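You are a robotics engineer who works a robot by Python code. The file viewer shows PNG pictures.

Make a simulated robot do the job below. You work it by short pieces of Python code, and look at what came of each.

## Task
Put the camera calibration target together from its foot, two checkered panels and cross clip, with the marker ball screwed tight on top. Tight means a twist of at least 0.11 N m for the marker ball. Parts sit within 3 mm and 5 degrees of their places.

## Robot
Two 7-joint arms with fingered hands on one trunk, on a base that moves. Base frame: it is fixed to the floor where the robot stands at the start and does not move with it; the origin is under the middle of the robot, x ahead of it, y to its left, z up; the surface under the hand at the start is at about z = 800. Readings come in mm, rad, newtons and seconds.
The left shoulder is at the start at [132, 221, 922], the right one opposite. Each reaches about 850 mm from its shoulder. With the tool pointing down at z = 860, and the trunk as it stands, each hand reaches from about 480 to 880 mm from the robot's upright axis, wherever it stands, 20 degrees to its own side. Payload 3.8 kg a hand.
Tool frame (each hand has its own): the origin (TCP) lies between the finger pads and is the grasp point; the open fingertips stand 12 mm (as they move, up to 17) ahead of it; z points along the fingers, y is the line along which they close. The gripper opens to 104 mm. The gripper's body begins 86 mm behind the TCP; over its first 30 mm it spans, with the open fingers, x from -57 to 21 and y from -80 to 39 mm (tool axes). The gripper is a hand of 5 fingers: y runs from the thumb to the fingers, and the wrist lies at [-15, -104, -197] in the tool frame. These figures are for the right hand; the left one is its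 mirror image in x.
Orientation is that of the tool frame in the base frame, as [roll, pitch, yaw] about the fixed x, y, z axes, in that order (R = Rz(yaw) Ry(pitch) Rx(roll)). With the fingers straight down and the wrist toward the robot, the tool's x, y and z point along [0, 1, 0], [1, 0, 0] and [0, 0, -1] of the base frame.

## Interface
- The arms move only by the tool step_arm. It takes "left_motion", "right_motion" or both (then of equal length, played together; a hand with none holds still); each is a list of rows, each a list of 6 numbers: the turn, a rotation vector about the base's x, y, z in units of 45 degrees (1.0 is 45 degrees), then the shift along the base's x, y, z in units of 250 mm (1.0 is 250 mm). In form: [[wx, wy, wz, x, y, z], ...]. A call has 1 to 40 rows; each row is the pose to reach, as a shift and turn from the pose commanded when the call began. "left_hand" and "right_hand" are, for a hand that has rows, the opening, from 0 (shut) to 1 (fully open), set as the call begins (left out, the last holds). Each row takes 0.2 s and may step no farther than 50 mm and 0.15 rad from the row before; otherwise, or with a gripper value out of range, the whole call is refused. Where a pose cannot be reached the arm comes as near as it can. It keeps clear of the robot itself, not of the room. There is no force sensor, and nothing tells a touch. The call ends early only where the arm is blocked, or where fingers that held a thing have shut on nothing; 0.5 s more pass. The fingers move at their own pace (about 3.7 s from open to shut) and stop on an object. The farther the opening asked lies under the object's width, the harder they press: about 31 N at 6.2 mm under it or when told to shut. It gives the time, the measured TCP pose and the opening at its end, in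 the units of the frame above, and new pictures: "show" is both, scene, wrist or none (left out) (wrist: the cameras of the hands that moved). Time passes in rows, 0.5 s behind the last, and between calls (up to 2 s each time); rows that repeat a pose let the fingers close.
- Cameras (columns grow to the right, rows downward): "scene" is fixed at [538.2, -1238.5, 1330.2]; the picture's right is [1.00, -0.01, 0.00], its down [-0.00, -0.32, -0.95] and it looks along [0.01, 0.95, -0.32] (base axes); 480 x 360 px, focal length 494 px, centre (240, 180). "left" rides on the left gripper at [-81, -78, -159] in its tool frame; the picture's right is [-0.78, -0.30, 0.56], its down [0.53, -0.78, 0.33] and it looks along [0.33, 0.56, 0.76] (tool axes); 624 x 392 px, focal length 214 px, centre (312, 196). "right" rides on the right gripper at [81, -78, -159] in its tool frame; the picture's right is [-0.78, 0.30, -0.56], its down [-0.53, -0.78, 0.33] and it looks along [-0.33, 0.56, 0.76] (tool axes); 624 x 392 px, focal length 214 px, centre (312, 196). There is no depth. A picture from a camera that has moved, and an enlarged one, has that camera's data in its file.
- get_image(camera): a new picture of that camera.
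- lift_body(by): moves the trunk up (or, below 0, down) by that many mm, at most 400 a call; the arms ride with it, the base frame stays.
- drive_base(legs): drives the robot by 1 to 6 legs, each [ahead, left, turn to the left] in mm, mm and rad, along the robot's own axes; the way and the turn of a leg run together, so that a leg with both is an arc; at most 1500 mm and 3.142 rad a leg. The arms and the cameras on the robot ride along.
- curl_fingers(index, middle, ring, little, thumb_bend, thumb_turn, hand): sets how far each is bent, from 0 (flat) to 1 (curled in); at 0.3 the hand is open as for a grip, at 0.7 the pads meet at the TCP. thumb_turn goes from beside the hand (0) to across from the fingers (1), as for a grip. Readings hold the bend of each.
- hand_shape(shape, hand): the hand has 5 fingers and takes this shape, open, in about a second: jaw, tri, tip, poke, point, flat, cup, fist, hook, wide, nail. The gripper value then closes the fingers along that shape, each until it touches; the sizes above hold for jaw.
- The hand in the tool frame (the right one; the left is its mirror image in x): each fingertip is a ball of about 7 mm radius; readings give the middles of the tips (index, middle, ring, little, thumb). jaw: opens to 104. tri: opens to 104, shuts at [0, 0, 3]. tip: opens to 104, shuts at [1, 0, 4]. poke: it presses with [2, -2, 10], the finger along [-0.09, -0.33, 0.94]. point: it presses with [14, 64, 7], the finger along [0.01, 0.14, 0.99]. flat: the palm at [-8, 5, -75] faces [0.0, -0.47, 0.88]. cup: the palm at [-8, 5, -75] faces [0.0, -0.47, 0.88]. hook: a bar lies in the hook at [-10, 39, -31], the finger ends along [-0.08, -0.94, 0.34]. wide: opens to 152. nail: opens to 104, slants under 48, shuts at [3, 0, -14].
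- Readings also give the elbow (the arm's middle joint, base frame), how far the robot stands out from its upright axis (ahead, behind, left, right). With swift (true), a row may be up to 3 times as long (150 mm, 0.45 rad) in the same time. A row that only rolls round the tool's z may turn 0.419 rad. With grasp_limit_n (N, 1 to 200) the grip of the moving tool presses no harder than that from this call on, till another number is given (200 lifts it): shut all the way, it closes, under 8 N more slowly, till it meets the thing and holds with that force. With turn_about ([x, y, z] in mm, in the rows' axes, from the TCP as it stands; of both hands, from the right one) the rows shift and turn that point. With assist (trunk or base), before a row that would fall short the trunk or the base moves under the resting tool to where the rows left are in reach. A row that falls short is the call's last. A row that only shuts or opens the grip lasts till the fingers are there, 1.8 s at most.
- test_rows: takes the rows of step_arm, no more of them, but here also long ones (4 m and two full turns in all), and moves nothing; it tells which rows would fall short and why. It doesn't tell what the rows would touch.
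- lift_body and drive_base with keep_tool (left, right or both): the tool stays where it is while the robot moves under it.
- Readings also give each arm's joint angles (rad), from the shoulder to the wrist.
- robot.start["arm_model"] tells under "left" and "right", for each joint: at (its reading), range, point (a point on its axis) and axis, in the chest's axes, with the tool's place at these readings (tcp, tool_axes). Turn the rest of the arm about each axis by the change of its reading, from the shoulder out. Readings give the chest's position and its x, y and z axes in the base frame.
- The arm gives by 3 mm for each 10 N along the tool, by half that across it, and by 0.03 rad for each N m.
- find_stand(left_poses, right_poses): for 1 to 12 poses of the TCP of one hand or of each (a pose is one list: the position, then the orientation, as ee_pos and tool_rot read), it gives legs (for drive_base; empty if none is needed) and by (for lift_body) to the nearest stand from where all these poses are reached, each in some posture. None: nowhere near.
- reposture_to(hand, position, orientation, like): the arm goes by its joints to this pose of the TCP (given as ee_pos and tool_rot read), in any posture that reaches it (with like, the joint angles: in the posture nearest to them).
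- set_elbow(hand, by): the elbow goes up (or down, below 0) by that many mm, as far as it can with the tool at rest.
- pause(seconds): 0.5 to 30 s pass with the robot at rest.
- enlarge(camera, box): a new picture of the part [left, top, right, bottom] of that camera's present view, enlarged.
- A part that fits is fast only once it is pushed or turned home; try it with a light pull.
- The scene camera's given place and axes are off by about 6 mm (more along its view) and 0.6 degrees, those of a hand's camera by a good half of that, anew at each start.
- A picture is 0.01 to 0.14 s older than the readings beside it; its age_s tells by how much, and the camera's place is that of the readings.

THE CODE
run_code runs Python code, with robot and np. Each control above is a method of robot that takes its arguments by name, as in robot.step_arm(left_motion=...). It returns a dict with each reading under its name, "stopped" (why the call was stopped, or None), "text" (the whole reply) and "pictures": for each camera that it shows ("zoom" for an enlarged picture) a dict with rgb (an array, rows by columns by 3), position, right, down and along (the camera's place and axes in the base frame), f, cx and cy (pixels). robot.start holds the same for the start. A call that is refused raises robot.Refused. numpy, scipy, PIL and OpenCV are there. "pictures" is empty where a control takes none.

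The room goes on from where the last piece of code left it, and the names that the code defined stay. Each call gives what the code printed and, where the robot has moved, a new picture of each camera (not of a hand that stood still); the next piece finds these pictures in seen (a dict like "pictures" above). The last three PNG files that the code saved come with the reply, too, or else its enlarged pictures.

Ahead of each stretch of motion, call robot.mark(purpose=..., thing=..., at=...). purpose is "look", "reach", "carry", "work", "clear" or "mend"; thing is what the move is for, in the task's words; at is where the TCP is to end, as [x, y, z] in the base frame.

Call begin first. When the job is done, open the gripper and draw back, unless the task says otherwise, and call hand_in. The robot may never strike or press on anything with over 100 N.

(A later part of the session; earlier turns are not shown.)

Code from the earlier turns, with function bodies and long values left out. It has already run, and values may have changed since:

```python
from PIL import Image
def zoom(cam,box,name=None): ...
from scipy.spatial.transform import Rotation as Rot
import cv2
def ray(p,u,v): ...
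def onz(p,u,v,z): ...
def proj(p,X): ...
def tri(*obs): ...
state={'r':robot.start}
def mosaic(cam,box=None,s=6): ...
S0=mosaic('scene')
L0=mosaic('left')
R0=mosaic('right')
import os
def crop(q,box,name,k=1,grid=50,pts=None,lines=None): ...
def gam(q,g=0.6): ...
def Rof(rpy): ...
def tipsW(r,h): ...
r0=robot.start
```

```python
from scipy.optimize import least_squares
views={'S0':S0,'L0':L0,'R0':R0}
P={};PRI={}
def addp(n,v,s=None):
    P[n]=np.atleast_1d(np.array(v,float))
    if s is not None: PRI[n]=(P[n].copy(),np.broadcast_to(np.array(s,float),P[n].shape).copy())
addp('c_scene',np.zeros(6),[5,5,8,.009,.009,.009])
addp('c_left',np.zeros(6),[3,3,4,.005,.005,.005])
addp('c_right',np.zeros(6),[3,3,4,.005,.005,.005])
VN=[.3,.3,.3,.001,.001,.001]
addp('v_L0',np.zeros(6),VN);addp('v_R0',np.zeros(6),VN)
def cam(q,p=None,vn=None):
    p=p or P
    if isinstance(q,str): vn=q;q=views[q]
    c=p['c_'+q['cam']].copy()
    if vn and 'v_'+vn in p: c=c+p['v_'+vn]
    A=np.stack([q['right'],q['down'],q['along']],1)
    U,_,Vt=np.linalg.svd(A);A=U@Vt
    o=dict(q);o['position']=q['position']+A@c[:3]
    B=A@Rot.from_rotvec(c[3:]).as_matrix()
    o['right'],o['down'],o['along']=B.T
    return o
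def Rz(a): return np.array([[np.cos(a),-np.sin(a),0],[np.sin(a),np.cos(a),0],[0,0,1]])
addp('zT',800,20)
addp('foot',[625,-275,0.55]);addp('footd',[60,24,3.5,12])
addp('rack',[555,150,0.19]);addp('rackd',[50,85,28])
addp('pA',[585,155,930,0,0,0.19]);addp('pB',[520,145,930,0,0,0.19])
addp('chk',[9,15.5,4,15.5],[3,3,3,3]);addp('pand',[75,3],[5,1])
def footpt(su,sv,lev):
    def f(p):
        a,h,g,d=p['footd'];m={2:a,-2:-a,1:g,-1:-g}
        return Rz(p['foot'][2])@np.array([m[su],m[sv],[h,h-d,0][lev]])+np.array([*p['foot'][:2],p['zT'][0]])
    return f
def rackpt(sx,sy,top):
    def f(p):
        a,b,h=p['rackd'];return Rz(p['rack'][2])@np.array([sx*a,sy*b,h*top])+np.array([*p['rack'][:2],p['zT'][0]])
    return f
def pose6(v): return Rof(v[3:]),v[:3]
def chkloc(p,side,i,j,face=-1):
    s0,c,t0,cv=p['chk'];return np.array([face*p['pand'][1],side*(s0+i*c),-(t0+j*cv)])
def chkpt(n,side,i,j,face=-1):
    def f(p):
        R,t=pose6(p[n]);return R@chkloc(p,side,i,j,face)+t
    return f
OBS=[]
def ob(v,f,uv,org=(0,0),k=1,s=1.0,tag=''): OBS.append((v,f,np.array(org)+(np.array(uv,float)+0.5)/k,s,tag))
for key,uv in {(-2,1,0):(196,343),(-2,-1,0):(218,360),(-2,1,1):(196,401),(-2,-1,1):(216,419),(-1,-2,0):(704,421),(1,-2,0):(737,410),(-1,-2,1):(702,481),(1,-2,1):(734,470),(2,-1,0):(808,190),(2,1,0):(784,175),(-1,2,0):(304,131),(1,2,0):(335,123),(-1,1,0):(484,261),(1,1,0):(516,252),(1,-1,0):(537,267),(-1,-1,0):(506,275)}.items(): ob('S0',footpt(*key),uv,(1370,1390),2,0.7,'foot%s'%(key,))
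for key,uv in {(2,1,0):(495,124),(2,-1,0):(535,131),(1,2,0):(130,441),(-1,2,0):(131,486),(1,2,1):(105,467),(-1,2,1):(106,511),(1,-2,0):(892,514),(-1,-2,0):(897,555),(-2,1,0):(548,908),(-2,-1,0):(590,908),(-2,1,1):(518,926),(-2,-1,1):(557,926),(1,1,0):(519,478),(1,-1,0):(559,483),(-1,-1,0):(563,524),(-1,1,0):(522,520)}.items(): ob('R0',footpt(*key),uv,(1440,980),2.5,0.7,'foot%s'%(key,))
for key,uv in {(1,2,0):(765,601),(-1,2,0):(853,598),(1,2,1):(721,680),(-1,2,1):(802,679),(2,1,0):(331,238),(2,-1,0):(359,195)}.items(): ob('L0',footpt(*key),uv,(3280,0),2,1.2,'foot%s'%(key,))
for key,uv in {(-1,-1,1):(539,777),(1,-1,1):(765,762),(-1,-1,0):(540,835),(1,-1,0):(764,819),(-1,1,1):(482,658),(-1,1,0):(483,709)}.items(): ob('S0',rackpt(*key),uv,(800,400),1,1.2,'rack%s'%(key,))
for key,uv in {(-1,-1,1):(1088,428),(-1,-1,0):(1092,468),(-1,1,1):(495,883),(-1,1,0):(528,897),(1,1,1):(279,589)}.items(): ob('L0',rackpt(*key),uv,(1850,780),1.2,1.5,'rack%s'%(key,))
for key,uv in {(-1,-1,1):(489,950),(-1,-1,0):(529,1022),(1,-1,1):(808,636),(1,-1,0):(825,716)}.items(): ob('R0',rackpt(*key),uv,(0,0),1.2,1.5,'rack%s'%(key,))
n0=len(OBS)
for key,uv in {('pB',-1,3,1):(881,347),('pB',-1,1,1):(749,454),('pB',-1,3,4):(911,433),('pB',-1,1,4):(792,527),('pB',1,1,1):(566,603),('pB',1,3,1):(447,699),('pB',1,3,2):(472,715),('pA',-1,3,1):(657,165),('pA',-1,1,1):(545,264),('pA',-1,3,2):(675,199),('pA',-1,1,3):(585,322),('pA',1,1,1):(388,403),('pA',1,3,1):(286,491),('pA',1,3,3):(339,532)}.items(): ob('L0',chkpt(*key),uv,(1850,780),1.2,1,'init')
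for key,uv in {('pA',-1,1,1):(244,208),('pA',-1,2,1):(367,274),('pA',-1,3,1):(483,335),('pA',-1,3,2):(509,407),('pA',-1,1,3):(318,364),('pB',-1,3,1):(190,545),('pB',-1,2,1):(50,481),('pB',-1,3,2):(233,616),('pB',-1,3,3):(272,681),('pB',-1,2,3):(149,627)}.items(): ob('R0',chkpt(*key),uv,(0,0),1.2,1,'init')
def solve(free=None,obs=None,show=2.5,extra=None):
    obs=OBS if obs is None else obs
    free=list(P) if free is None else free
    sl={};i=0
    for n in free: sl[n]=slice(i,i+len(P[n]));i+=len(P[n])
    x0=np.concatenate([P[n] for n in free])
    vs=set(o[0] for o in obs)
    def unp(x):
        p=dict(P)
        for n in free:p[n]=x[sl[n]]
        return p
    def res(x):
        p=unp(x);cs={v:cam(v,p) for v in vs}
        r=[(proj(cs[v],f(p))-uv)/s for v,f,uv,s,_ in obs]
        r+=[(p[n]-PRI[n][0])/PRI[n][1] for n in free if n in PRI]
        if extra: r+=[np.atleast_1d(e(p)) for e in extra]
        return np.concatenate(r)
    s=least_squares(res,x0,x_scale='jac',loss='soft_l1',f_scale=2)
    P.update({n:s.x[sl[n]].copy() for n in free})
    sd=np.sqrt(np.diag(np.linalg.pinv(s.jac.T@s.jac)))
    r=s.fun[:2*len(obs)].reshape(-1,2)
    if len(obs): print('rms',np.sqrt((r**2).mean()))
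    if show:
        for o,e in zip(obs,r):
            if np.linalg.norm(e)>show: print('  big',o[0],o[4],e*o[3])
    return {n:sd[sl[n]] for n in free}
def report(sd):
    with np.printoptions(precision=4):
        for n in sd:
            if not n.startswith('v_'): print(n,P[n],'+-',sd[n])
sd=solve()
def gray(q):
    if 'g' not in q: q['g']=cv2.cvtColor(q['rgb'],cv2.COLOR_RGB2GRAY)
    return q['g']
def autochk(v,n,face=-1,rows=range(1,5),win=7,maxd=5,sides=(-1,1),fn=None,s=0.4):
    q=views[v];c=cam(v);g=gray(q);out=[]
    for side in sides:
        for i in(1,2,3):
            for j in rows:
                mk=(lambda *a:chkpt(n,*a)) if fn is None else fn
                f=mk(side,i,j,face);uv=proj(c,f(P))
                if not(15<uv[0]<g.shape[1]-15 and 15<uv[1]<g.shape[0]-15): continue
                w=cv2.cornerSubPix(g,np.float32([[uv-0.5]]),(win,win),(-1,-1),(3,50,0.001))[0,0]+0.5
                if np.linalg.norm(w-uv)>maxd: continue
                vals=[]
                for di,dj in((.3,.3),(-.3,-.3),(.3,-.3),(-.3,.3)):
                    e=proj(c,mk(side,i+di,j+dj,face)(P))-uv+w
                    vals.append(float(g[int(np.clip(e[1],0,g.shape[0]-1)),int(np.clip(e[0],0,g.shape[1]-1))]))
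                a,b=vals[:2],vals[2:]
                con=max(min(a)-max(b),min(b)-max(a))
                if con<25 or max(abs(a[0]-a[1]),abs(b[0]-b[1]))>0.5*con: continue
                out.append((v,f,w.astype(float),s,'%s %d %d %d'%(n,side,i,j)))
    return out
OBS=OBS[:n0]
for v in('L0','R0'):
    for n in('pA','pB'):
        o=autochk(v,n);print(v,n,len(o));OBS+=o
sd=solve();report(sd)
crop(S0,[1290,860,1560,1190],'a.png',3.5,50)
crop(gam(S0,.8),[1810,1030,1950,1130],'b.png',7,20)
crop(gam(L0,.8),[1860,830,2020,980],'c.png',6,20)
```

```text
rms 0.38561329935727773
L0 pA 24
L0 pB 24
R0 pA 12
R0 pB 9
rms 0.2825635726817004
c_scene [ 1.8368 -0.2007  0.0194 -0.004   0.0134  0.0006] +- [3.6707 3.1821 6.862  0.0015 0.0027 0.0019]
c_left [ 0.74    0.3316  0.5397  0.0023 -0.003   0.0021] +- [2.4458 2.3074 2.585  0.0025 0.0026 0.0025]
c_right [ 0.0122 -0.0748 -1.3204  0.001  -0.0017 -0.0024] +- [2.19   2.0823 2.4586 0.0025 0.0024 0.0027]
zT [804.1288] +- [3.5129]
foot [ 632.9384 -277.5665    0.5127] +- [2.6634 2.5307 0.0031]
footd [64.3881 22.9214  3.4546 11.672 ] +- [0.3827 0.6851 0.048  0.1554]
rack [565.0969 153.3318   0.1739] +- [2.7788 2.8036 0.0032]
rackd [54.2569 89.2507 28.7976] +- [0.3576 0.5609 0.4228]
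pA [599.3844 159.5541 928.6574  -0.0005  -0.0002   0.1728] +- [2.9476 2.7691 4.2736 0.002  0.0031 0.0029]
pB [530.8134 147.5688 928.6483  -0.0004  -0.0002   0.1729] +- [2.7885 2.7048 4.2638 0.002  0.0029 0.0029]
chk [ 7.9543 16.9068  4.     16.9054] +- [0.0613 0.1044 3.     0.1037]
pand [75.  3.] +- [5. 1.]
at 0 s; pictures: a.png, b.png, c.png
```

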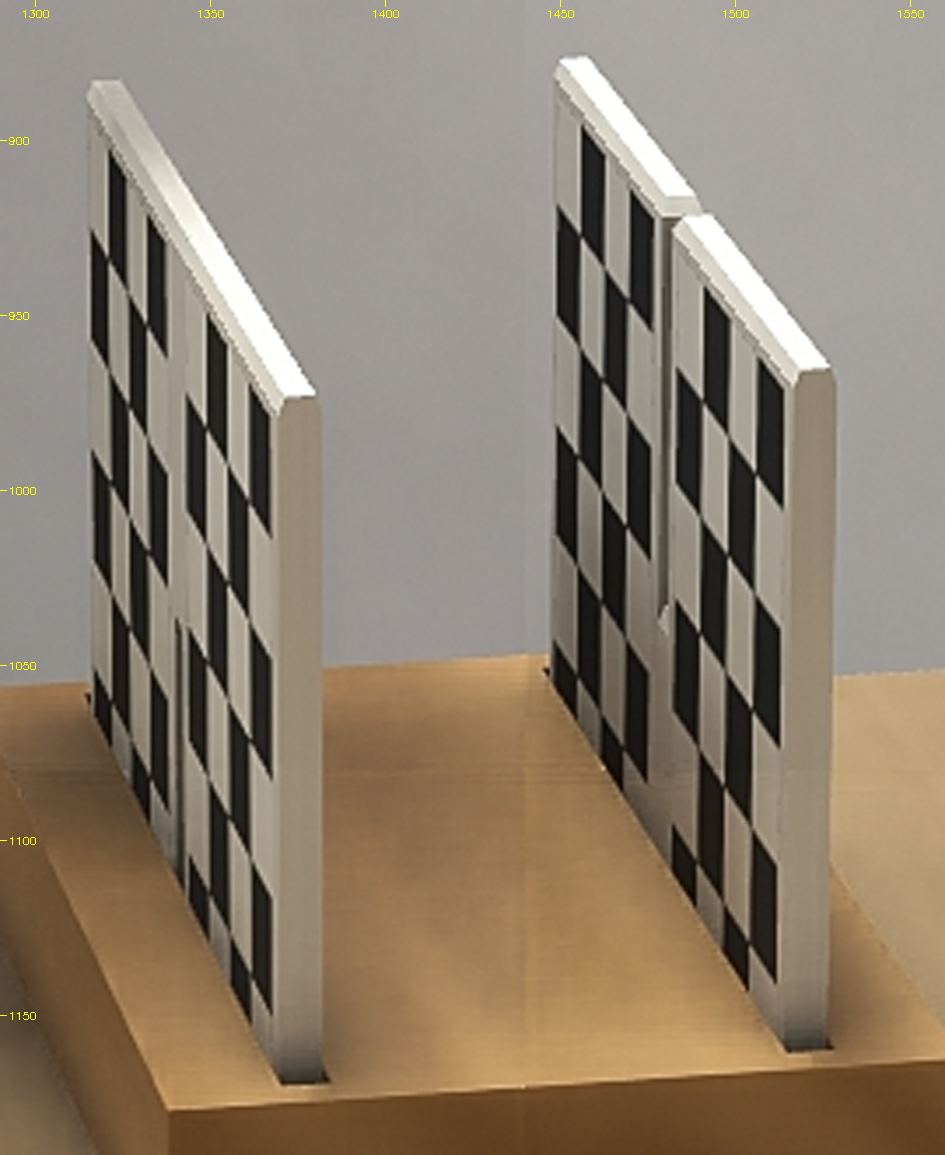

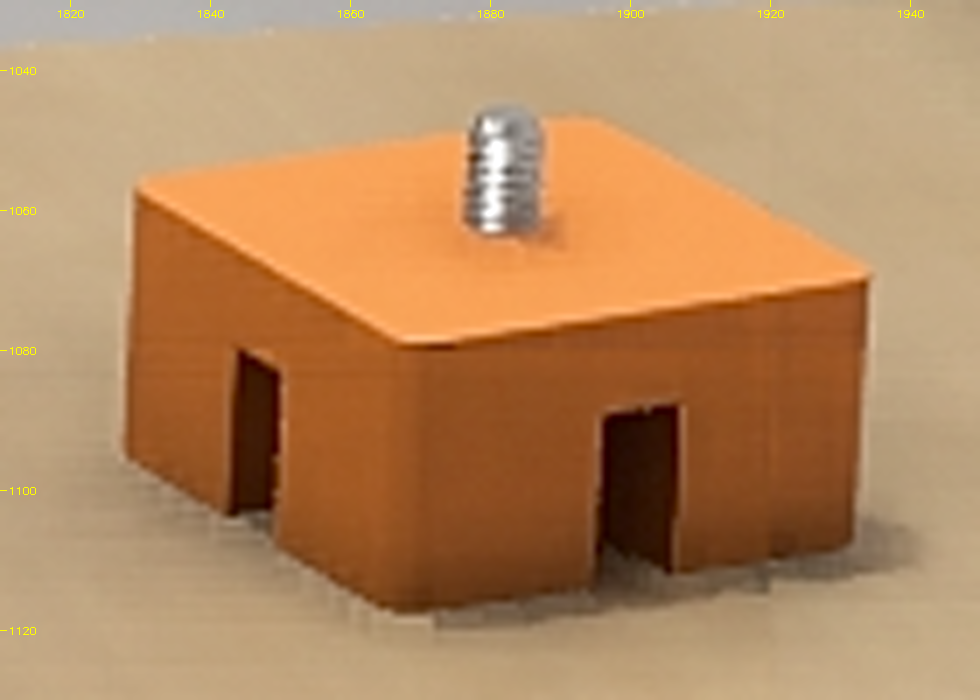

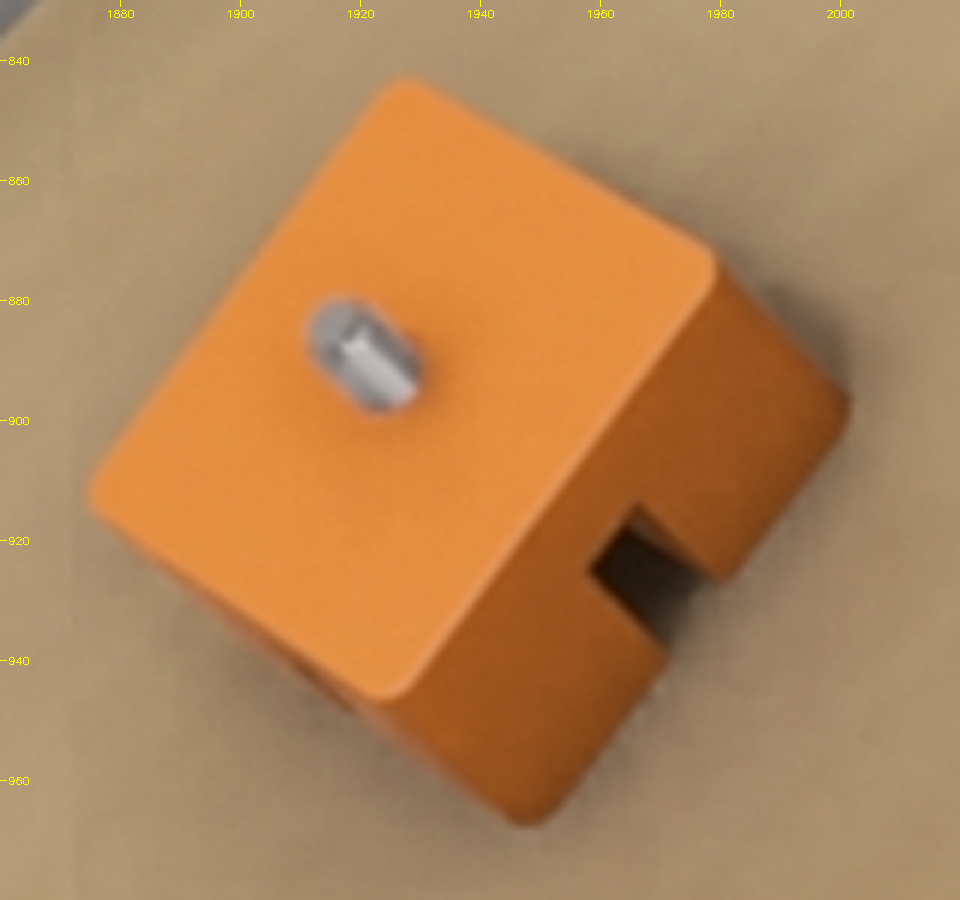

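```python
addp('clip',[800,235,804,0,0,0.4]);addp('clipd',[20,22,3.5,13,10])
def cliploc(p,su,sv,lev):
    a,h,g,d,st=p['clipd'];m={2:a,-2:-a,1:g,-1:-g,0:0}
    return np.array([m[su],m[sv],{'t':h,'s':d,'b':0,'S':h+st}[lev]])
def clippt(su,sv,lev,n='clip'):
    def f(p):
        R,t=pose6(p[n]);return R@cliploc(p,su,sv,lev)+t
    return f
for key,uv in {(-1,-2,'s'):(601,414),(1,-2,'s'):(680,405),(-1,-2,'b'):(595,582),(1,-2,'b'):(675,572),(-2,1,'s'):(238,348),(-2,-1,'s'):(280,372),(-2,1,'b'):(231,517),(-2,-1,'b'):(275,543),(-2,2,'t'):(128,184),(-2,-2,'t'):(405,349),(2,-2,'t'):(877,277),(2,2,'t'):(592,114),(0,0,'S'):(506,114),(0,0,'t'):(502,224)}.items(): ob('S0',clippt(*key),uv,(1810,1030),7,0.7,'clip%s'%(key,))
for key,uv in {(-2,-1,'s'):(638,503),(-2,1,'s'):(588,570),(-2,-1,'b'):(722,586),(-2,1,'b'):(671,652),(-2,-2,'t'):(727,257),(-2,2,'t'):(388,710),(2,2,'t'):(78,500),(2,-2,'t'):(403,65),(0,0,'S'):(342,332),(0,0,'t'):(386,376)}.items(): ob('L0',clippt(*key),uv,(1860,830),6,0.7,'clip%s'%(key,))
addp('cham',[1,2],[1,1])
def panpt(n,sx,sy,top):
    def f(p):
        R,t=pose6(p[n]);w,th=p['pand'];a,b=p['cham']
        return R@np.array([sx*(th-a*top),sy*w,-b*(1-top)])+t
    return f
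for key,uv in {('pB',-1,-1,1):(286,398),('pB',1,-1,1):(315,396),('pB',-1,-1,0):(280,412),('pB',1,-1,0):(321,410),('pA',-1,-1,1):(800,372),('pA',1,-1,1):(829,370),('pA',-1,-1,0):(794,386),('pA',1,-1,0):(836,384),('pB',-1,1,1):(93,81),('pB',1,1,1):(121,80),('pA',-1,1,1):(560,58),('pA',1,1,1):(587,57)}.items(): ob('S0',panpt(*key),uv,(1290,860),3.5,0.7,'pan%s'%(key,))
for key,uv in {('pB',1,-1,1):(934,218),('pB',1,1,1):(327,719),('pA',1,-1,1):(693,42),('pA',1,1,1):(176,506)}.items(): ob('L0',panpt(*key),uv,(1850,780),1.2,1.2,'pan%s'%(key,))
for key,uv in {('pB',1,-1,1):(327,510),('pB',-1,-1,1):(309,525),('pB',-1,-1,0):(309,539),('pA',1,-1,1):(609,299),('pA',-1,-1,1):(595,311),('pA',-1,-1,0):(595,325)}.items(): ob('R0',panpt(*key),uv,(0,0),1.2,1.2,'pan%s'%(key,))
const=lambda X:(lambda p:np.array(X))
tl,tr=tipsW(r0,'left'),tipsW(r0,'right')
ob('S0',const(tr[4]),(222,779),(850,400),2,3,'rthumb');ob('S0',const(tl[4]),(506,357),(850,400),2,2.5,'lthumb');ob('S0',const(tl[0]),(984,365),(850,400),2,2.5,'lindex');ob('S0',const(tr[2]),(918,806),(850,400),2,3,'rring')
EX=[lambda p:(p['clip'][2]-p['zT'][0])/0.05,lambda p:p['clip'][3:5]/0.0005]
sd=solve(extra=EX);report(sd)
crop(gam(S0,.7),[895,1225,1015,1360],'a.png',7,20)
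crop(gam(R0,.8),[140,1500,440,1710],'b.png',3,20)
crop(gam(L0,.9),[2150,980,2500,1340],'c.png',3,20)
```

```text
rms 0.419866374090647
c_scene [-2.0915  1.8155 -2.75   -0.0038  0.0146 -0.0002] +- [2.2101 1.5225 5.4659 0.0012 0.0017 0.0011]
c_left [ 2.5327  1.9949  0.2373  0.0015 -0.003   0.0028] +- [2.1383 1.808  1.2144 0.0017 0.0017 0.0019]
c_right [-1.1048  2.2306 -1.4442  0.0001 -0.0017 -0.0024] +- [2.0259 1.1527 1.163  0.0018 0.0019 0.0018]
zT [802.1393] +- [1.7325]
foot [ 630.7084 -278.3132    0.5125] +- [1.0962 2.2747 0.002 ]
footd [64.5054 22.8258  3.4606 11.6966] +- [0.3103 0.5949 0.0467 0.1476]
rack [562.9486 153.0397   0.1735] +- [0.8877 2.8215 0.0023]
rackd [54.3421 89.3097 28.898 ] +- [0.3007 0.457  0.3916]
pA [597.1467 159.118  927.1168   0.0004  -0.0002   0.173 ] +- [0.941  2.8216 1.1936 0.0015 0.002  0.0019]
pB [528.5323 147.1339 927.2043   0.0004   0.0001   0.1728] +- [0.7689 2.769  1.1927 0.0015 0.0018 0.0019]
chk [ 7.9712 16.9083  4.0991 16.9377] +- [0.0535 0.0837 0.1731 0.0844]
pand [79.676   2.9818] +- [0.3998 0.111 ]
clip [811.3411 242.8084 802.1375  -0.      -0.       0.3841] +- [1.833  3.1917 1.7334 0.0005 0.0005 0.0049]
clipd [20.7196 21.2612  3.2343 13.3114  8.3053] +- [0.1374 0.2457 0.1234 0.2427 0.4502]
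cham [0.954  2.2227] +- [0.1522 0.1707]
at 0 s; pictures: a.png, b.png, c.png
```

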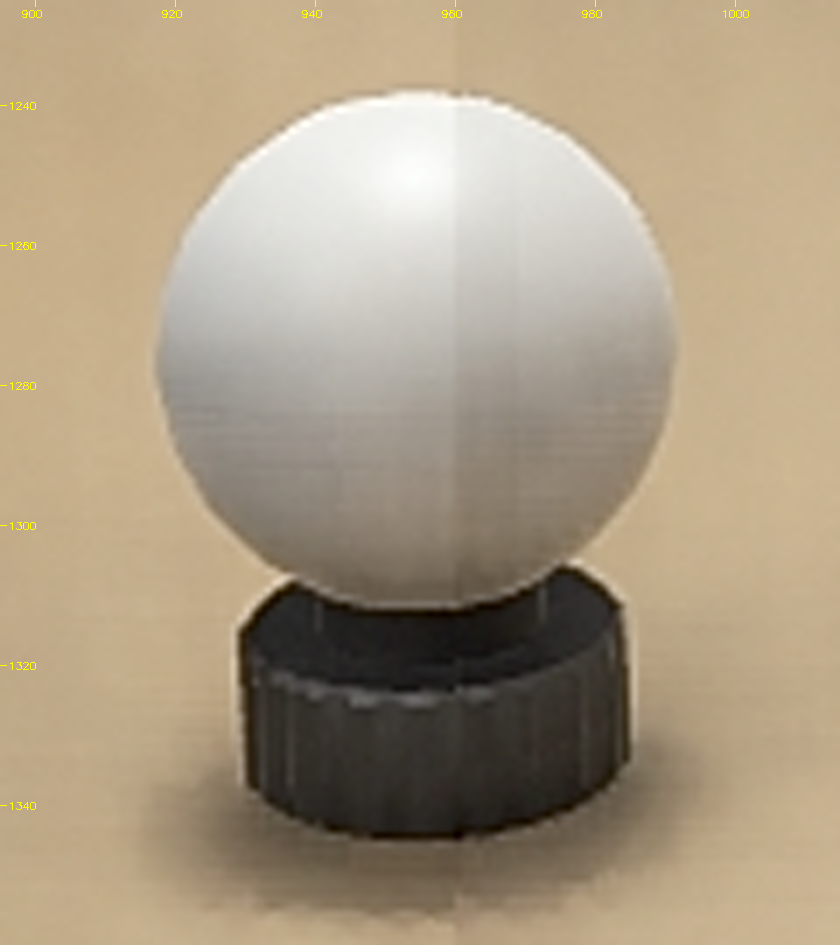

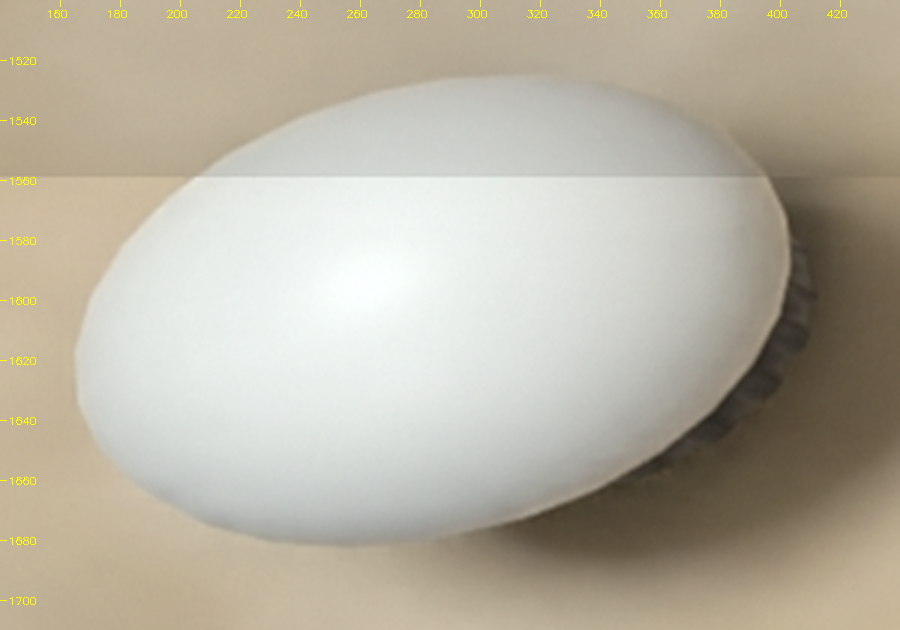

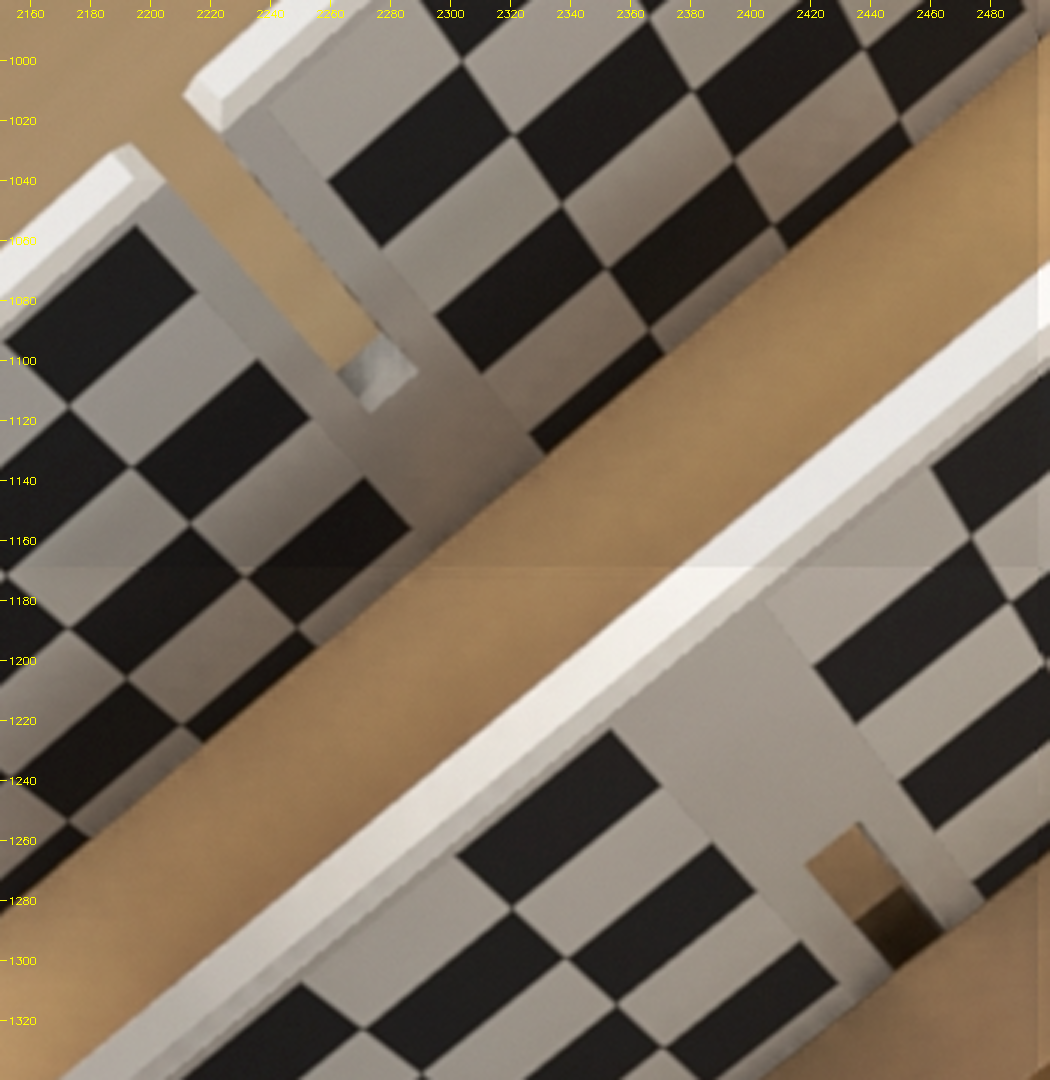

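```python
def onplane(c,uv,p0,n):
    o,d=ray(c,*uv);return o+d*((p0-o)@n)/(d@n)
def onface(v,n,uv,face=-1):
    R,t=pose6(P[n]);X=onplane(cam(v),uv,t+R[:,0]*face*P['pand'][1],R[:,0]);return R.T@(X-t)
U=lambda uv,org,k:np.array(org)+(np.array(uv,float)+.5)/k
for n,uv in(('pA',(371,412)),('pA',(418,371)),('pA',(166,181)),('pA',(220,133)),('pB',(806,864)),('pB',(860,822)),('pB',(894,969)),('pB',(945,931))):
    print(n,onface('L0',n,U(uv,(2150,980),3)))
bs=U((416,350),(895,1225),7);br=U((436,310),(140,1500),3)
X,e=tri((cam('S0'),*bs),(cam('R0'),*br));print(X,e)
c=cam('S0');dd=(X-c['position'])@c['along'];sc=dd/c['f']/7
print('ball d',520*sc,'collar d',388*sc,'neck',230*sc)
nrm=np.array([c['along'][0],c['along'][1],0])
d=X-c['position'];d[2]=0
for uv in((438,765),(432,622)): print(onplane(c,U(uv,(895,1225),7),X,d))
for uv in((810,1096),(1958,1028),(136*6,336*6),(471*6,297*6)): print('table',onz(c,*uv,801))
print(robot.start['text'])
```

```text
pA [ -2.98   3.21 -62.24]
pA [ -2.98  -3.21 -62.12]
pA [-2.98  3.43 -2.26]
pA [-2.98 -3.18 -2.26]
pB [ -2.98   3.12 -57.2 ]
pB [ -2.98  -3.11 -57.39]
pB [ -2.98   3.18 -95.48]
pB [ -2.98  -3.07 -95.94]
[359.63 -54.59 829.45] [0.07 0.07]
ball d 32.0530496212586 collar d 23.91650625586219 neck 14.177310409402843
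[359.56 -54.6  801.54]
[359.66 -54.58 811.2 ]
table [241.05 259.71 801.  ]
table [877.69 369.54 801.  ]
table [ 379.68 -527.83  801.  ]
table [1009.75 -418.51  801.  ]
time: 0.0
left_ee_pos: [468.8, 217.2, 1086.3]
left_tool_rot: [3.14, 0.002, 1.57]
left_gripper_width: 103.9
left_shape: jaw
left_bend: [0.3, 0.3, 0.3, 0.3, 0.3, 0.97]
left_fingertips: [[-5.1, 58.3, 3.0], [11.0, 59.1, 3.6], [28.4, 59.4, -1.1], [43.1, 57.1, -18.6], [-0.3, -59.1, 2.0]]
left_joint angles: [2.641, 0.946, -1.1, 1.813, 1.669, -2.011, 0.885]
left_elbow: [285.1, 440.5, 1044.4]
right_ee_pos: [459.0, -258.2, 1094.4]
right_tool_rot: [3.141, 0.001, 1.571]
right_gripper_width: 103.9
right_shape: jaw
right_bend: [0.3, 0.3, 0.3, 0.3, 0.3, 0.97]
right_fingertips: [[6.0, 57.9, 3.7], [-11.9, 59.5, 3.7], [-28.5, 59.3, -0.3], [-42.5, 57.3, -19.7], [0.3, -58.7, 2.0]]
right_joint angles: [0.541, 2.21, 0.775, 1.787, 2.114, -1.559, 0.618]
right_elbow: [137.8, -441.7, 1115.2]
trunk travel left (down, up): [-39.0, 417.0]
robot x, y, heading: [-1.7, 0.8, -0.001]
stands out: [544.0, 316.0, 519.0, 522.0]
chest position: [96.6, 0.6, 939.5]
chest axes: [[0.8998, 0.0, -0.4362], [0.0, 1.0, 0.0], [0.4362, 0.0, 0.8998]]
at 0 s; pictures: none, as the robot has not moved
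```

```python
AM=robot.start['arm_model']
def fk(h,q,r=None,full=False):
    m=AM[h];R=np.eye(3);t=np.zeros(3);pts=[];ax=[]
    for i in range(7):
        a=np.array(m['axis'][i]);a/=np.linalg.norm(a);p=np.array(m['point'][i])
        pts.append(R@p+t);ax.append(R@a)
        Ri=Rot.from_rotvec(a*(q[i]-m['at'][i])).as_matrix()
        t=R@(p-Ri@p)+t;R=R@Ri
    r=r or state['r'];C=np.array(r['chest axes']).T;c=np.array(r['chest position'])
    Rt=C@R@np.array(m['tool_axes']).T;pt=C@(R@np.array(m['tcp'])+t)+c
    if full: return Rt,pt,np.array(pts)@C.T+c,np.array(ax)@C.T
    return Rt,pt
def ik(h,R,p,q0,r=None,it=60,mid=0.02):
    q=np.array(q0,float);rg=np.array(AM[h]['range'])
    for k in range(it):
        Rt,pt,pts,ax=fk(h,q,r,True)
        e=np.r_[(p-pt)/300,Rot.from_matrix(R@Rt.T).as_rotvec()]
        J=np.vstack([np.cross(ax,pt-pts).T/300,ax.T])
        u=(q-rg.mean(1))/(np.ptp(rg,axis=1)/2)
        W=np.diag(1/(1+20*u**8))
        Ji=W@J.T@np.linalg.inv(J@W@J.T+1e-4*np.eye(6))
        dq=Ji@e+((np.eye(7)-Ji@J)@(-mid*u**5) if k<it-8 else 0)
        dq*=min(1,0.3/max(np.abs(dq).max(),1e-9))
        q=np.clip(q+dq,rg[:,0],rg[:,1])
    Rt,pt=fk(h,q,r)
    return q,np.linalg.norm(p-pt),np.linalg.norm(Rot.from_matrix(R@Rt.T).as_rotvec())
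def down(psi,tilt=0):
    # psi: heading of tool y (deg); tilt>0 lifts the wrist over the TCP
    return Rz(np.radians(psi))@Rot.from_euler('y',tilt,degrees=True).as_matrix()@np.array([[0,1,0],[1,0,0],[0,0,-1.]])
def rpy(R): return Rot.from_matrix(R).as_euler('xyz')
def P6(p,R): return [float(x) for x in list(p)+list(rpy(R))]
print(fk('right',r0['right_joint angles']))
for h,p,psi in(('right',[597,140,912],9.9),('right',[528,125,912],9.9),('right',[528,125,1060],9.9),('right',[640,-295,917],29.4),('right',[612,-290,917],-60.6),('right',[612,-290,1045],-60.6),('right',[650,-268,917],119.4),('right',[650,-268,1045],119.4),('left',[811,243,815],22),('left',[811,243,815],-68),('left',[631,-278,940],-60.6),('left',[631,-278,940],29.4),('right',[360,-55,830],30),('right',[360,-55,830],60),('right',[360,-55,830],90),('right',[360,-55,830],120)):
    q,ep,er=ik(h,down(psi),np.array(p,float),r0[h+'_joint angles'],it=150)
    fs=robot.find_stand(**{h+'_poses':[P6(p,down(psi))]})
    print(h,p,psi,q,round(ep,1),round(er,3),fs['text'])
print(robot.find_stand(left_poses=[P6([811,243,815],down(22)),P6([631,-278,960],down(-60.6))],right_poses=[P6([597,140,912],down(9.9)),P6([612,-290,917],down(-60.6)),P6([612,-290,1045],down(-60.6)),P6([360,-55,830],down(90))])['text'])
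```

```text
(array([[-0.,  1.,  0.],
       [ 1.,  0.,  0.],
       [ 0.,  0., -1.]]), array([ 458.92, -257.75, 1096.18]))
right [597, 140, 912] 9.9 [-0.65  2.57  1.57  1.58  1.42 -1.44  1.29] 214.9 0.429 legs: [[0.0, 75.0, 0.0]]
by: 0.0
right [528, 125, 912] 9.9 [-0.56  2.57  1.57  1.77  1.5  -1.47  1.42] 164.3 0.367 legs: []
by: 0.0
right [528, 125, 1060] 9.9 [-0.27  2.57  1.57  1.45  1.8  -1.53  1.17] 196.0 0.424 legs: [[0.0, 0.0, 0.262]]
by: 0.0
right [640, -295, 917] 29.4 [-0.31  2.07  1.06  1.55  1.99 -1.15 -0.1 ] 0.0 0.0 legs: []
by: 0.0
right [612, -290, 917] -60.6 [-0.2   2.38  0.93  1.68  1.56 -1.7   1.73] 0.0 0.0 legs: []
by: 0.0
right [612, -290, 1045] -60.6 [-0.13  2.53  1.05  1.33  1.62 -1.87  1.47] 0.0 0.0 legs: []
by: 100.0
right [650, -268, 917] 119.4 [-0.73  2.57  1.24  0.38  2.49 -2.01 -1.87] 80.8 0.25 legs: [[150.0, -75.0, 0.0]]
by: 100.0
right [650, -268, 1045] 119.4 [-0.56  2.57  1.16  0.19  2.6  -2.01 -1.79] 126.0 0.542 legs: [[150.0, -75.0, 0.0], [0.0, 0.0, 0.262]]
by: 100.0
left [811, 243, 815] 22 [ 1.98  0.44 -1.14  0.91  0.83 -1.41  0.77] 0.0 0.0 legs: [[150.0, -75.0, 0.0]]
by: 100.0
left [811, 243, 815] -68 [ 1.98  0.17  0.08  0.33  0.54 -1.69 -1.27] 47.7 0.036 legs: [[150.0, -75.0, 0.0], [0.0, 0.0, -0.524]]
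by: 100.0
left [631, -278, 940] -60.6 [ 2.45 -0.4  -1.54  0.03  2.04 -1.29 -0.36] 161.3 0.214 legs: [[150.0, -75.0, 0.0]]
by: 100.0
left [631, -278, 940] 29.4 [ 2.52 -0.4  -1.5   0.03  1.24 -1.75  1.34] 295.4 0.491 legs: [[75.0, -225.0, 0.0]]
by: 0.0
right [360, -55, 830] 30 [ 0.    2.17  1.14  2.51  1.72 -1.02  1.2 ] 74.6 0.167 legs: [[-75.0, 0.0, 0.0]]
by: 0.0
right [360, -55, 830] 60 [-0.05  2.05  1.04  2.51  1.95 -0.83  0.4 ] 40.1 0.087 legs: [[0.0, -75.0, 0.0]]
by: 0.0
right [360, -55, 830] 90 [-0.47  2.04  1.33  2.44  2.21 -0.96 -0.33] 0.0 0.0 legs: []
by: 0.0
right [360, -55, 830] 120 [-0.7   2.18  1.49  2.25  2.41 -1.19 -0.89] 0.0 0.0 legs: []
by: 0.0
legs: [[75.0, -75.0, 0.0]]
by: 100.0
at 0 s; pictures: scene
```

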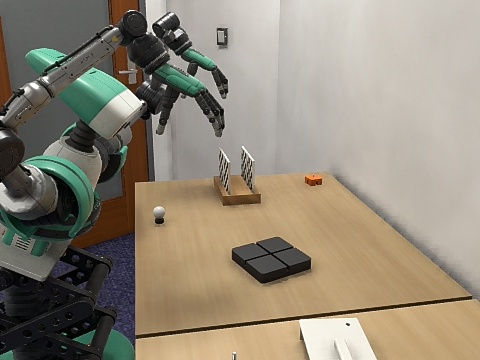

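```python
RA=[P6([600,142,912],down(9.9)),P6([600,142,980],down(9.9)),P6([532,125,912],down(9.9)),P6([532,125,980],down(9.9)),P6([640,-295,917],down(29.4)),P6([612,-290,917],down(-60.6)),P6([612,-290,1045],down(-60.6))]
LA=[P6([594,176,912],down(9.9)),P6([594,176,980],down(9.9)),P6([524,169,912],down(9.9)),P6([622,-262,917],down(29.4)),P6([650,-267,917],down(-60.6)),P6([650,-267,1045],down(-60.6))]
LC=[P6([811,243,815],down(22)),P6([631,-278,935],down(-60.6)),P6([631,-278,965],down(-60.6))]
RB=[P6([360,-55,830],down(90))]
print('R panels',robot.find_stand(right_poses=RA)['text'])
print('R panels+ball',robot.find_stand(right_poses=RA+RB)['text'])
print('R panels, L clip',robot.find_stand(right_poses=RA,left_poses=LC)['text'])
print('R panels ball, L clip',robot.find_stand(right_poses=RA+RB,left_poses=LC)['text'])
print('L panels',robot.find_stand(left_poses=LA)['text'])
print('L panels+clip',robot.find_stand(left_poses=LA+LC)['text'])
print('L clip',robot.find_stand(left_poses=LC)['text'])
print('L B+clip, R A',robot.find_stand(left_poses=LC+[LA[2],LA[4],LA[5]],right_poses=[RA[0],RA[1],RA[4]])['text'])
def rows_from(h,poses,R0_,p0_):
    return [list(map(float,np.r_[Rot.from_matrix(R@R0_.T).as_rotvec()/(np.pi/4),(np.array(p)-p0_)/250])) for p,R in poses]
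for h,poses in(('right',[([600,142,1000],down(9.9)),([600,142,912],down(9.9))]),('left',[([594,176,1000],down(9.9)),([594,176,912],down(9.9)),([594,176,980],down(9.9)),([650,-267,980],down(-60.6)),([650,-267,917],down(-60.6))]),('left',[([811,243,900],down(22)),([811,243,815],down(22))])):
    t=robot.test_rows(**{h+'_motion':rows_from(h,poses,Rof(r0[h+'_tool_rot']),np.array(r0[h+'_ee_pos']))});print(t['text'],t.keys())
print(fk('right',r0['right_joint angles'],full=True)[2:])
Image.fromarray(cv2.resize(S0['rgb'],None,fx=.4,fy=.4,interpolation=cv2.INTER_AREA)).save('a.png')
```

```text
R panels legs: [[0.0, 0.0, 0.262]]
by: 0.0
R panels+ball legs: [[0.0, 75.0, 0.0]]
by: 100.0
R panels, L clip legs: [[150.0, -75.0, 0.0]]
by: 100.0
R panels ball, L clip legs: [[75.0, -75.0, 0.0]]
by: 100.0
L panels legs: [[150.0, -225.0, 0.0]]
by: 100.0
L panels+clip legs: [[150.0, -225.0, 0.0]]
by: 100.0
L clip legs: [[150.0, -75.0, 0.0]]
by: 100.0
L B+clip, R A legs: [[150.0, -150.0, 0.0], [0.0, 0.0, 0.262]]
by: 100.0
right hand would fall short: row 1, 2 (row 1: joint 2 at its end (1 is at the shoulder); short by 213.0 mm and 0.07 rad; another posture of the arm reaches the last pose; with assist the robot looks for a place from which the rows are in reach)
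right fingertips at the last pose, as now bent (base frame): [[656.0, 158.0, 910.0], [660.0, 141.0, 909.0], [663.0, 124.0, 913.0], [664.0, 109.0, 932.0], [542.0, 132.0, 911.0]] dict_keys(['stopped', 'text', 'right hand would fall short', 'right fingertips at the last pose, as now bent (base frame)', 'pictures'])
left hand would fall short: row 4, 5 (row 4: joint 2 at its end (1 is at the shoulder); short by 62.0 mm and 0.175 rad; no clear posture reaches the last pose from here; it does with the base 100.0 mm ahead and 0.0 to the left; it does with the tool turned by [-0.14, -0.506, 0.0] rad about the base axes; with assist the robot looks for a place from which the rows are in reach)
left fingertips at the last pose, as now bent (base frame): [[672.0, -320.0, 915.0], [688.0, -313.0, 914.0], [703.0, -305.0, 918.0], [714.0, -295.0, 937.0], [620.0, -215.0, 916.0]] dict_keys(['stopped', 'text', 'left hand would fall short', 'left fingertips at the last pose, as now bent (base frame)', 'pictures'])
every row is in reach
left fingertips at the last pose, as now bent (base frame): [[866.0, 260.0, 813.0], [861.0, 276.0, 812.0], [855.0, 292.0, 816.0], [847.0, 305.0, 835.0], [755.0, 221.0, 814.0]] dict_keys(['stopped', 'text', 'every row is in reach', 'left fingertips at the last pose, as now bent (base frame)', 'pictures'])
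(array([[ 132.28, -151.5 ,  922.32],
       [ 132.28, -220.5 ,  922.32],
       [ 127.63, -290.79,  974.38],
       [ 136.24, -442.54, 1114.29],
       [ 207.82, -402.26, 1185.97],
       [ 354.43, -272.88, 1293.33],
       [ 387.49, -272.84, 1249.43]]), array([[ 0.  , -1.  ,  0.  ],
       [-1.  ,  0.  , -0.09],
       [-0.05, -0.8 ,  0.59],
       [-0.75,  0.43,  0.51],
       [ 0.66,  0.58,  0.48],
       [ 0.46, -0.81,  0.35],
       [ 0.6 ,  0.  , -0.8 ]]))
at 0 s; pictures: scene, a.png
```

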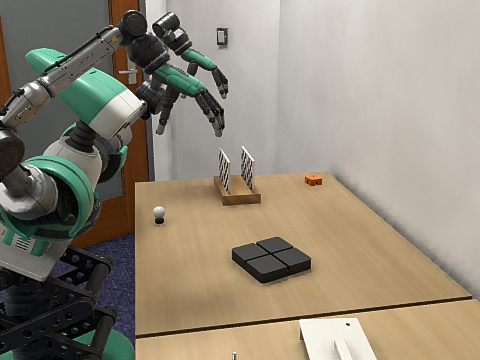

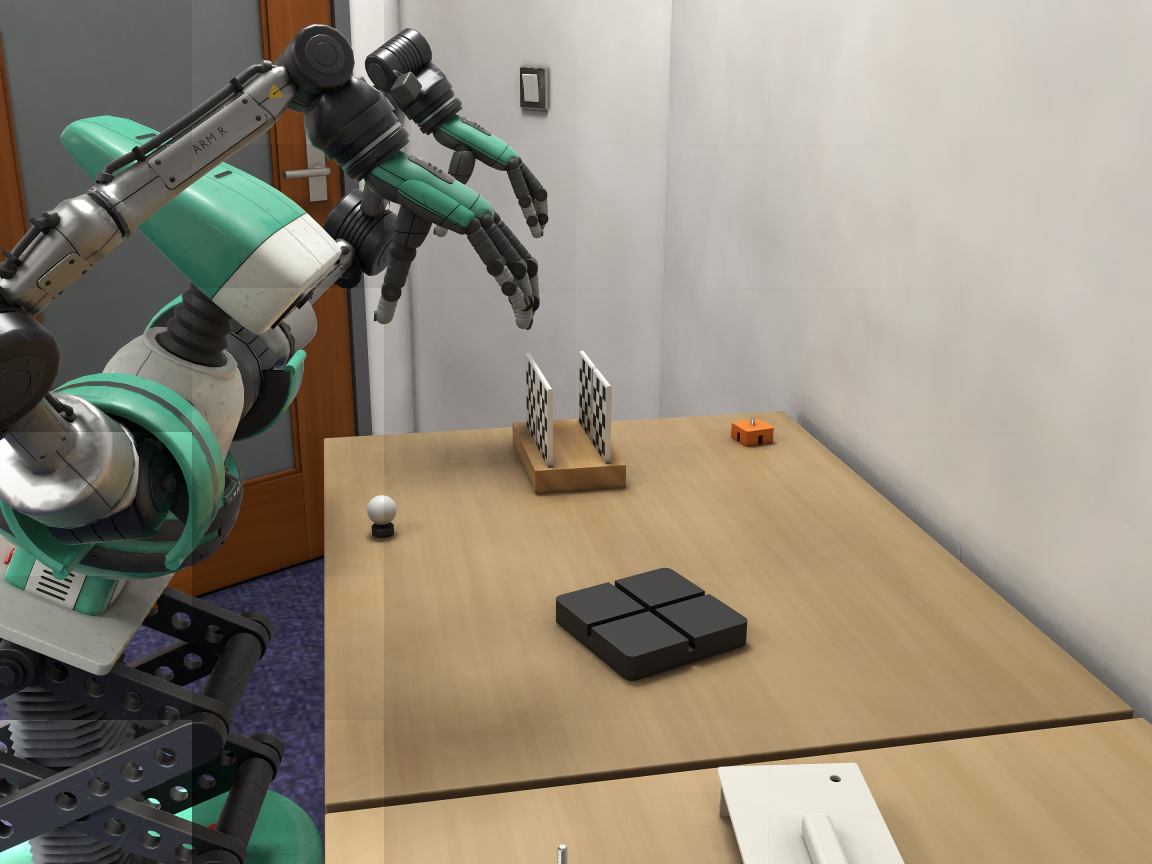

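```python
def fake(x,y,z,yaw=0,pitch=0):
    C=Rz(yaw)@Rot.from_euler('y',pitch).as_matrix()
    return {'chest position':[x,y,z],'chest axes':C.T}
qn={'right':[1.8,0.9,-1.1,1.6,1.3,-1.4,0.6],'left':[1.8,0.9,-1.1,1.6,1.3,-1.4,0.6]}
print(fk('right',r0['left_joint angles']))
for z in(1090,1190,1260,1330):
    r=fake(110,-90,z);print('z',z)
    for h,p,psi in(('right',[600,142,912],9.9),('right',[612,-290,1045],-60.6),('right',[360,-55,830],60),('left',[811,243,815],22),('left',[631,-278,940],-60.6)):
        q,ep,er=ik(h,down(psi),np.array(p,float),qn[h],r,it=80);print('  ',h,p,psi,q,round(ep,1),round(er,3))
    q00,_,_=ik('right',down(30),np.array([631,-278,972.]),qn['right'],r,it=80);lim=[]
    for sg in(1,-1):
        q=q00;psi=30
        while abs(psi)<300:
            q2,ep,er=ik('right',down(psi+sg*10),np.array([631,-278,972.]),q,r,it=20)
            if ep>1: break
            q=q2;psi+=sg*10
        lim.append((psi,q))
    print('   screw',lim)
```

```text
(array([[ 0.,  1., -0.],
       [ 1., -0., -0.],
       [-0., -0., -1.]]), array([ 467.49, -217.04, 1087.37]))
z 1090
   right [600, 142, 912] 9.9 [ 1.63 -0.25 -1.57  1.19  1.01 -1.39  1.32] 0.0 0.0
   right [612, -290, 1045] -60.6 [ 2.36  0.62 -2.09  1.77  1.6  -1.74  1.99] 0.0 0.0
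   right [360, -55, 830] 60 [ 1.18  0.7  -1.54  2.51  0.76 -1.23  0.82] 13.4 0.032
   left [811, 243, 815] 22 [ 1.31  0.68 -1.33  1.01  0.9  -1.05  0.84] 0.0 0.0
   left [631, -278, 940] -60.6 [ 1.52  0.02 -1.36  1.21  1.37 -1.11  0.13] 0.0 0.0
   screw [(160, array([ 1.89,  0.39, -2.02,  0.84,  2.47, -2.01, -2.32])), (-140, array([ 2.13,  0.17, -2.43,  1.03,  2.32, -1.97,  2.94]))]
z 1190
   right [600, 142, 912] 9.9 [ 1.35 -0.25 -1.57  1.15  0.73 -1.34  1.32] 0.0 0.0
   right [612, -290, 1045] -60.6 [ 2.11  0.68 -2.04  1.88  1.39 -1.7   2.14] 0.0 0.0
   right [360, -55, 830] 60 [ 0.86  0.72 -1.62  2.39  0.43 -1.1   0.71] 0.0 0.0
   left [811, 243, 815] 22 [ 1.17  0.57 -1.35  0.81  0.84 -0.85  0.85] 0.0 0.0
   left [631, -278, 940] -60.6 [ 1.35  0.03 -1.43  1.21  1.24 -0.98  0.12] 0.0 0.0
   screw [(200, array([ 1.76,  0.29, -2.07,  0.93,  2.12, -1.98, -2.94])), (-140, array([ 1.96,  0.18, -2.43,  1.07,  2.25, -1.8 ,  3.  ]))]
z 1260
   right [600, 142, 912] 9.9 [ 1.16 -0.28 -1.57  1.04  0.55 -1.26  1.3 ] 0.0 0.0
   right [612, -290, 1045] -60.6 [ 1.89  0.7  -1.98  1.89  1.22 -1.69  2.21] 0.0 0.0
   right [360, -55, 830] 60 [ 0.71  0.71 -1.64  2.22  0.28 -0.95  0.67] 0.0 0.0
   left [811, 243, 815] 22 [ 1.1   0.37 -1.35  0.45  0.88 -0.65  0.74] 0.0 0.0
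   left [631, -278, 940] -60.6 [ 1.23  0.   -1.47  1.13  1.17 -0.87  0.09] 0.0 0.0
   screw [(200, array([ 1.59,  0.28, -1.98,  0.87,  1.97, -1.92, -2.95])), (-140, array([ 1.82,  0.15, -2.45,  1.02,  2.22, -1.7 ,  3.  ]))]
z 1330
   right [600, 142, 912] 9.9 [ 1.   -0.35 -1.56  0.84  0.4  -1.12  1.28] 0.0 0.0
   right [612, -290, 1045] -60.6 [ 1.64  0.71 -1.91  1.85  1.03 -1.68  2.25] 0.0 0.0
   right [360, -55, 830] 60 [ 0.6   0.66 -1.65  2.02  0.17 -0.8   0.66] 0.0 0.0
   left [811, 243, 815] 22 [ 1.1   0.21 -2.36  0.17  2.02 -0.36  0.59] 24.0 0.05
   left [631, -278, 940] -60.6 [ 1.12 -0.05 -1.51  0.98  1.15 -0.75  0.  ] 0.0 0.0
   screw [(200, array([ 1.4 ,  0.22, -1.86,  0.71,  1.8 , -1.88, -3.  ])), (-140, array([ 1.6 ,  0.16, -2.31,  0.89,  2.04, -1.69,  3.  ]))]
at 0 s; pictures: none, as the robot has not moved
```

```python
r=fake(110,-90,1190)
qg,_,_=ik('right',down(9.9),np.array([600,142,990.]),qn['right'],r,it=80);print(qg)
for zt in(1094,1344):
    q=np.array(r0['right_joint angles'])
    for s in np.linspace(0,1,11):
        rr=fake(96.6*(1-min(1,s*3)),0,939.5+250*s,0,0.451*(1-min(1,s*3)))
        q,ep,er=ik('right',down(0),np.array([459,-258,1094+(zt-1094)*s]),q,rr,it=20,mid=0)
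    print(zt,q,ep)
    for s in np.linspace(0,1,9):
        R,p,pts,_=fk('right',q+(qg-q)*s,r,True);print('  ',p,R[:,2],pts[3],pts[5])
```

```text
[ 1.57 -0.24 -1.57  1.19  0.94 -1.38  1.32]
1094 [-0.13  2.17  0.29  2.2   1.6  -0.87  0.94] 1.1368683772161603e-13
   [ 569.  -348.  1094.5] [ 0.  0. -1.] [ 199.84 -548.01 1356.01] [ 464.56 -362.95 1291.71]
   [ 594.84 -428.02 1094.65] [ 0.08  0.23 -0.97] [ 171.95 -590.07 1278.7 ] [ 473.81 -458.44 1280.26]
   [ 616.24 -453.23 1050.4 ] [ 0.11  0.44 -0.89] [ 179.57 -603.12 1191.72] [ 493.05 -509.13 1228.5 ]
   [ 646.39 -407.33  993.71] [ 0.07  0.61 -0.79] [ 221.76 -585.83 1115.99] [ 534.58 -495.84 1166.01]
   [ 675.18 -300.49  955.77] [-0.06  0.7  -0.71] [ 287.07 -540.39 1068.85] [ 587.5  -417.68 1124.89]
   [ 683.46 -162.94  946.9 ] [-0.21  0.67 -0.71] [ 357.14 -472.14 1059.08] [ 625.41 -291.3  1120.61]
   [663.91 -30.15 956.63] [-0.31  0.52 -0.8 ] [ 412.33 -388.69 1084.61] [ 624.27 -143.97 1145.03]
   [629.24  73.14 971.1 ] [-0.25  0.27 -0.93] [ 437.42 -298.88 1133.69] [ 577.69   -3.75 1174.69]
   [600. 142. 990.] [-0.  0. -1.] [ 425.77 -211.6  1188.76] [ 499.68  109.32 1187.2 ]
1344 [-0.15  2.34  0.77  1.6   2.08 -1.39  0.54] 5.684341886080802e-14
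   [ 569.  -348.  1344.5] [ 0.  0. -1.] [ 203.75 -507.26 1401.67] [ 464.56 -362.96 1541.71]
   [ 569.45 -508.49 1311.85] [ 0.09  0.27 -0.96] [ 167.36 -569.09 1329.04] [ 448.48 -537.74 1497.69]
   [ 577.02 -589.7  1207.29] [ 0.13  0.51 -0.85] [ 166.54 -600.38 1237.05] [ 456.23 -646.12 1386.87]
   [ 614.8  -564.97 1083.39] [ 0.07  0.69 -0.72] [ 204.73 -596.57 1149.56] [ 509.72 -657.9  1257.58]
   [ 666.88 -445.99  993.31] [-0.08  0.78 -0.62] [ 271.85 -558.06 1088.89] [ 592.34 -570.28 1163.66]
   [ 698.52 -274.06  957.52] [-0.26  0.74 -0.62] [ 347.73 -490.2  1068.27] [ 659.96 -407.64 1132.71]
   [688.96 -99.01 960.66] [-0.38  0.56 -0.74] [ 409.16 -402.24 1087.66] [ 670.04 -212.07 1152.7 ]
   [647.41  43.04 975.71] [-0.31  0.28 -0.91] [ 437.78 -305.56 1134.5 ] [ 608.91  -28.58 1184.06]
   [600. 142. 990.] [-0.  0. -1.] [ 425.77 -211.6  1188.76] [ 499.68  109.32 1187.2 ]
at 0 s; pictures: none, as the robot has not moved
```

```python
LOG=[]
def upd(r,quiet=False):
    state['r']=r;LOG.append({k:v for k,v in r.items() if k!='pictures'})
    if r.get('stopped'): print('STOPPED:',r['stopped'])
    return r
robot.mark(purpose="reach",thing="checkered panel with the slot on top",at=[600,142,912])
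r=upd(robot.lift_body(by=250,keep_tool='right'));print(r['text'])
```

```text
time: 4.1
left_ee_pos: [468.1, 218.4, 1335.6]
left_tool_rot: [-3.137, 0.001, 1.571]
left_gripper_width: 103.9
left_shape: jaw
left_bend: [0.3, 0.3, 0.3, 0.3, 0.3, 0.97]
left_fingertips: [[-5.1, 58.3, 3.0], [11.0, 59.1, 3.6], [28.4, 59.4, -1.1], [43.1, 57.1, -18.6], [-0.3, -59.1, 2.0]]
left_joint angles: [1.868, 0.773, -0.84, 1.667, 1.288, -2.007, 0.717]
left_elbow: [246.7, 410.4, 1283.0]
right_ee_pos: [458.6, -258.6, 1094.1]
right_tool_rot: [-3.14, 0.001, 1.571]
right_gripper_width: 103.9
right_shape: jaw
right_bend: [0.3, 0.3, 0.3, 0.3, 0.3, 0.97]
right_fingertips: [[6.0, 57.9, 3.7], [-11.9, 59.5, 3.7], [-28.5, 59.3, -0.3], [-42.5, 57.3, -19.7], [0.3, -58.7, 2.0]]
right_joint angles: [-0.155, 2.128, 0.326, 2.196, 1.506, -0.867, 0.981]
right_elbow: [94.8, -462.1, 1365.1]
trunk travel left (down, up): [-289.0, 167.0]
robot x, y, heading: [-1.7, 0.8, -0.001]
stands out: [544.0, 316.0, 489.0, 544.0]
chest position: [-7.9, -1.2, 1216.1]
chest axes: [[0.9971, 0.0, -0.0766], [0.0, 1.0, 0.0001], [0.0766, -0.0001, 0.9971]]
at 4 s; pictures: scene, left
```

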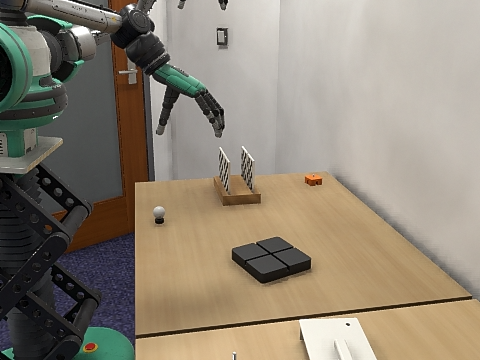

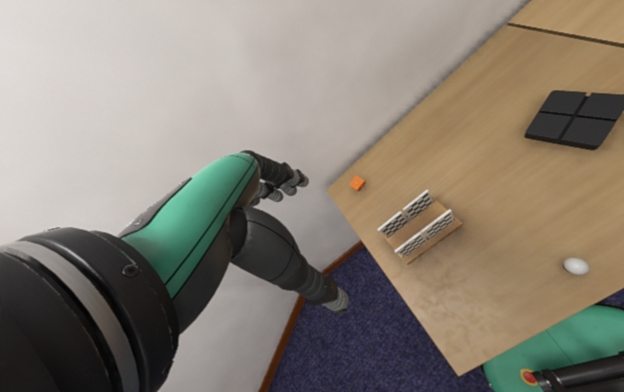

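```python
L1=mosaic('left',[312,65,624,392]);views['L1']=L1;addp('v_L1',np.zeros(6),VN)
S1=mosaic('scene',[0,120,160,360])
crop(gam(S1),[0,0,960,1440],'a.png',0.7,100)
crop(gam(L1),[800,1350,1872,1962],'b.png',1,100)
crop(gam(L1),[1250,130,1872,530],'c.png',1.8,50)
```

```text
at 4 s; pictures: a.png, b.png, c.png
```

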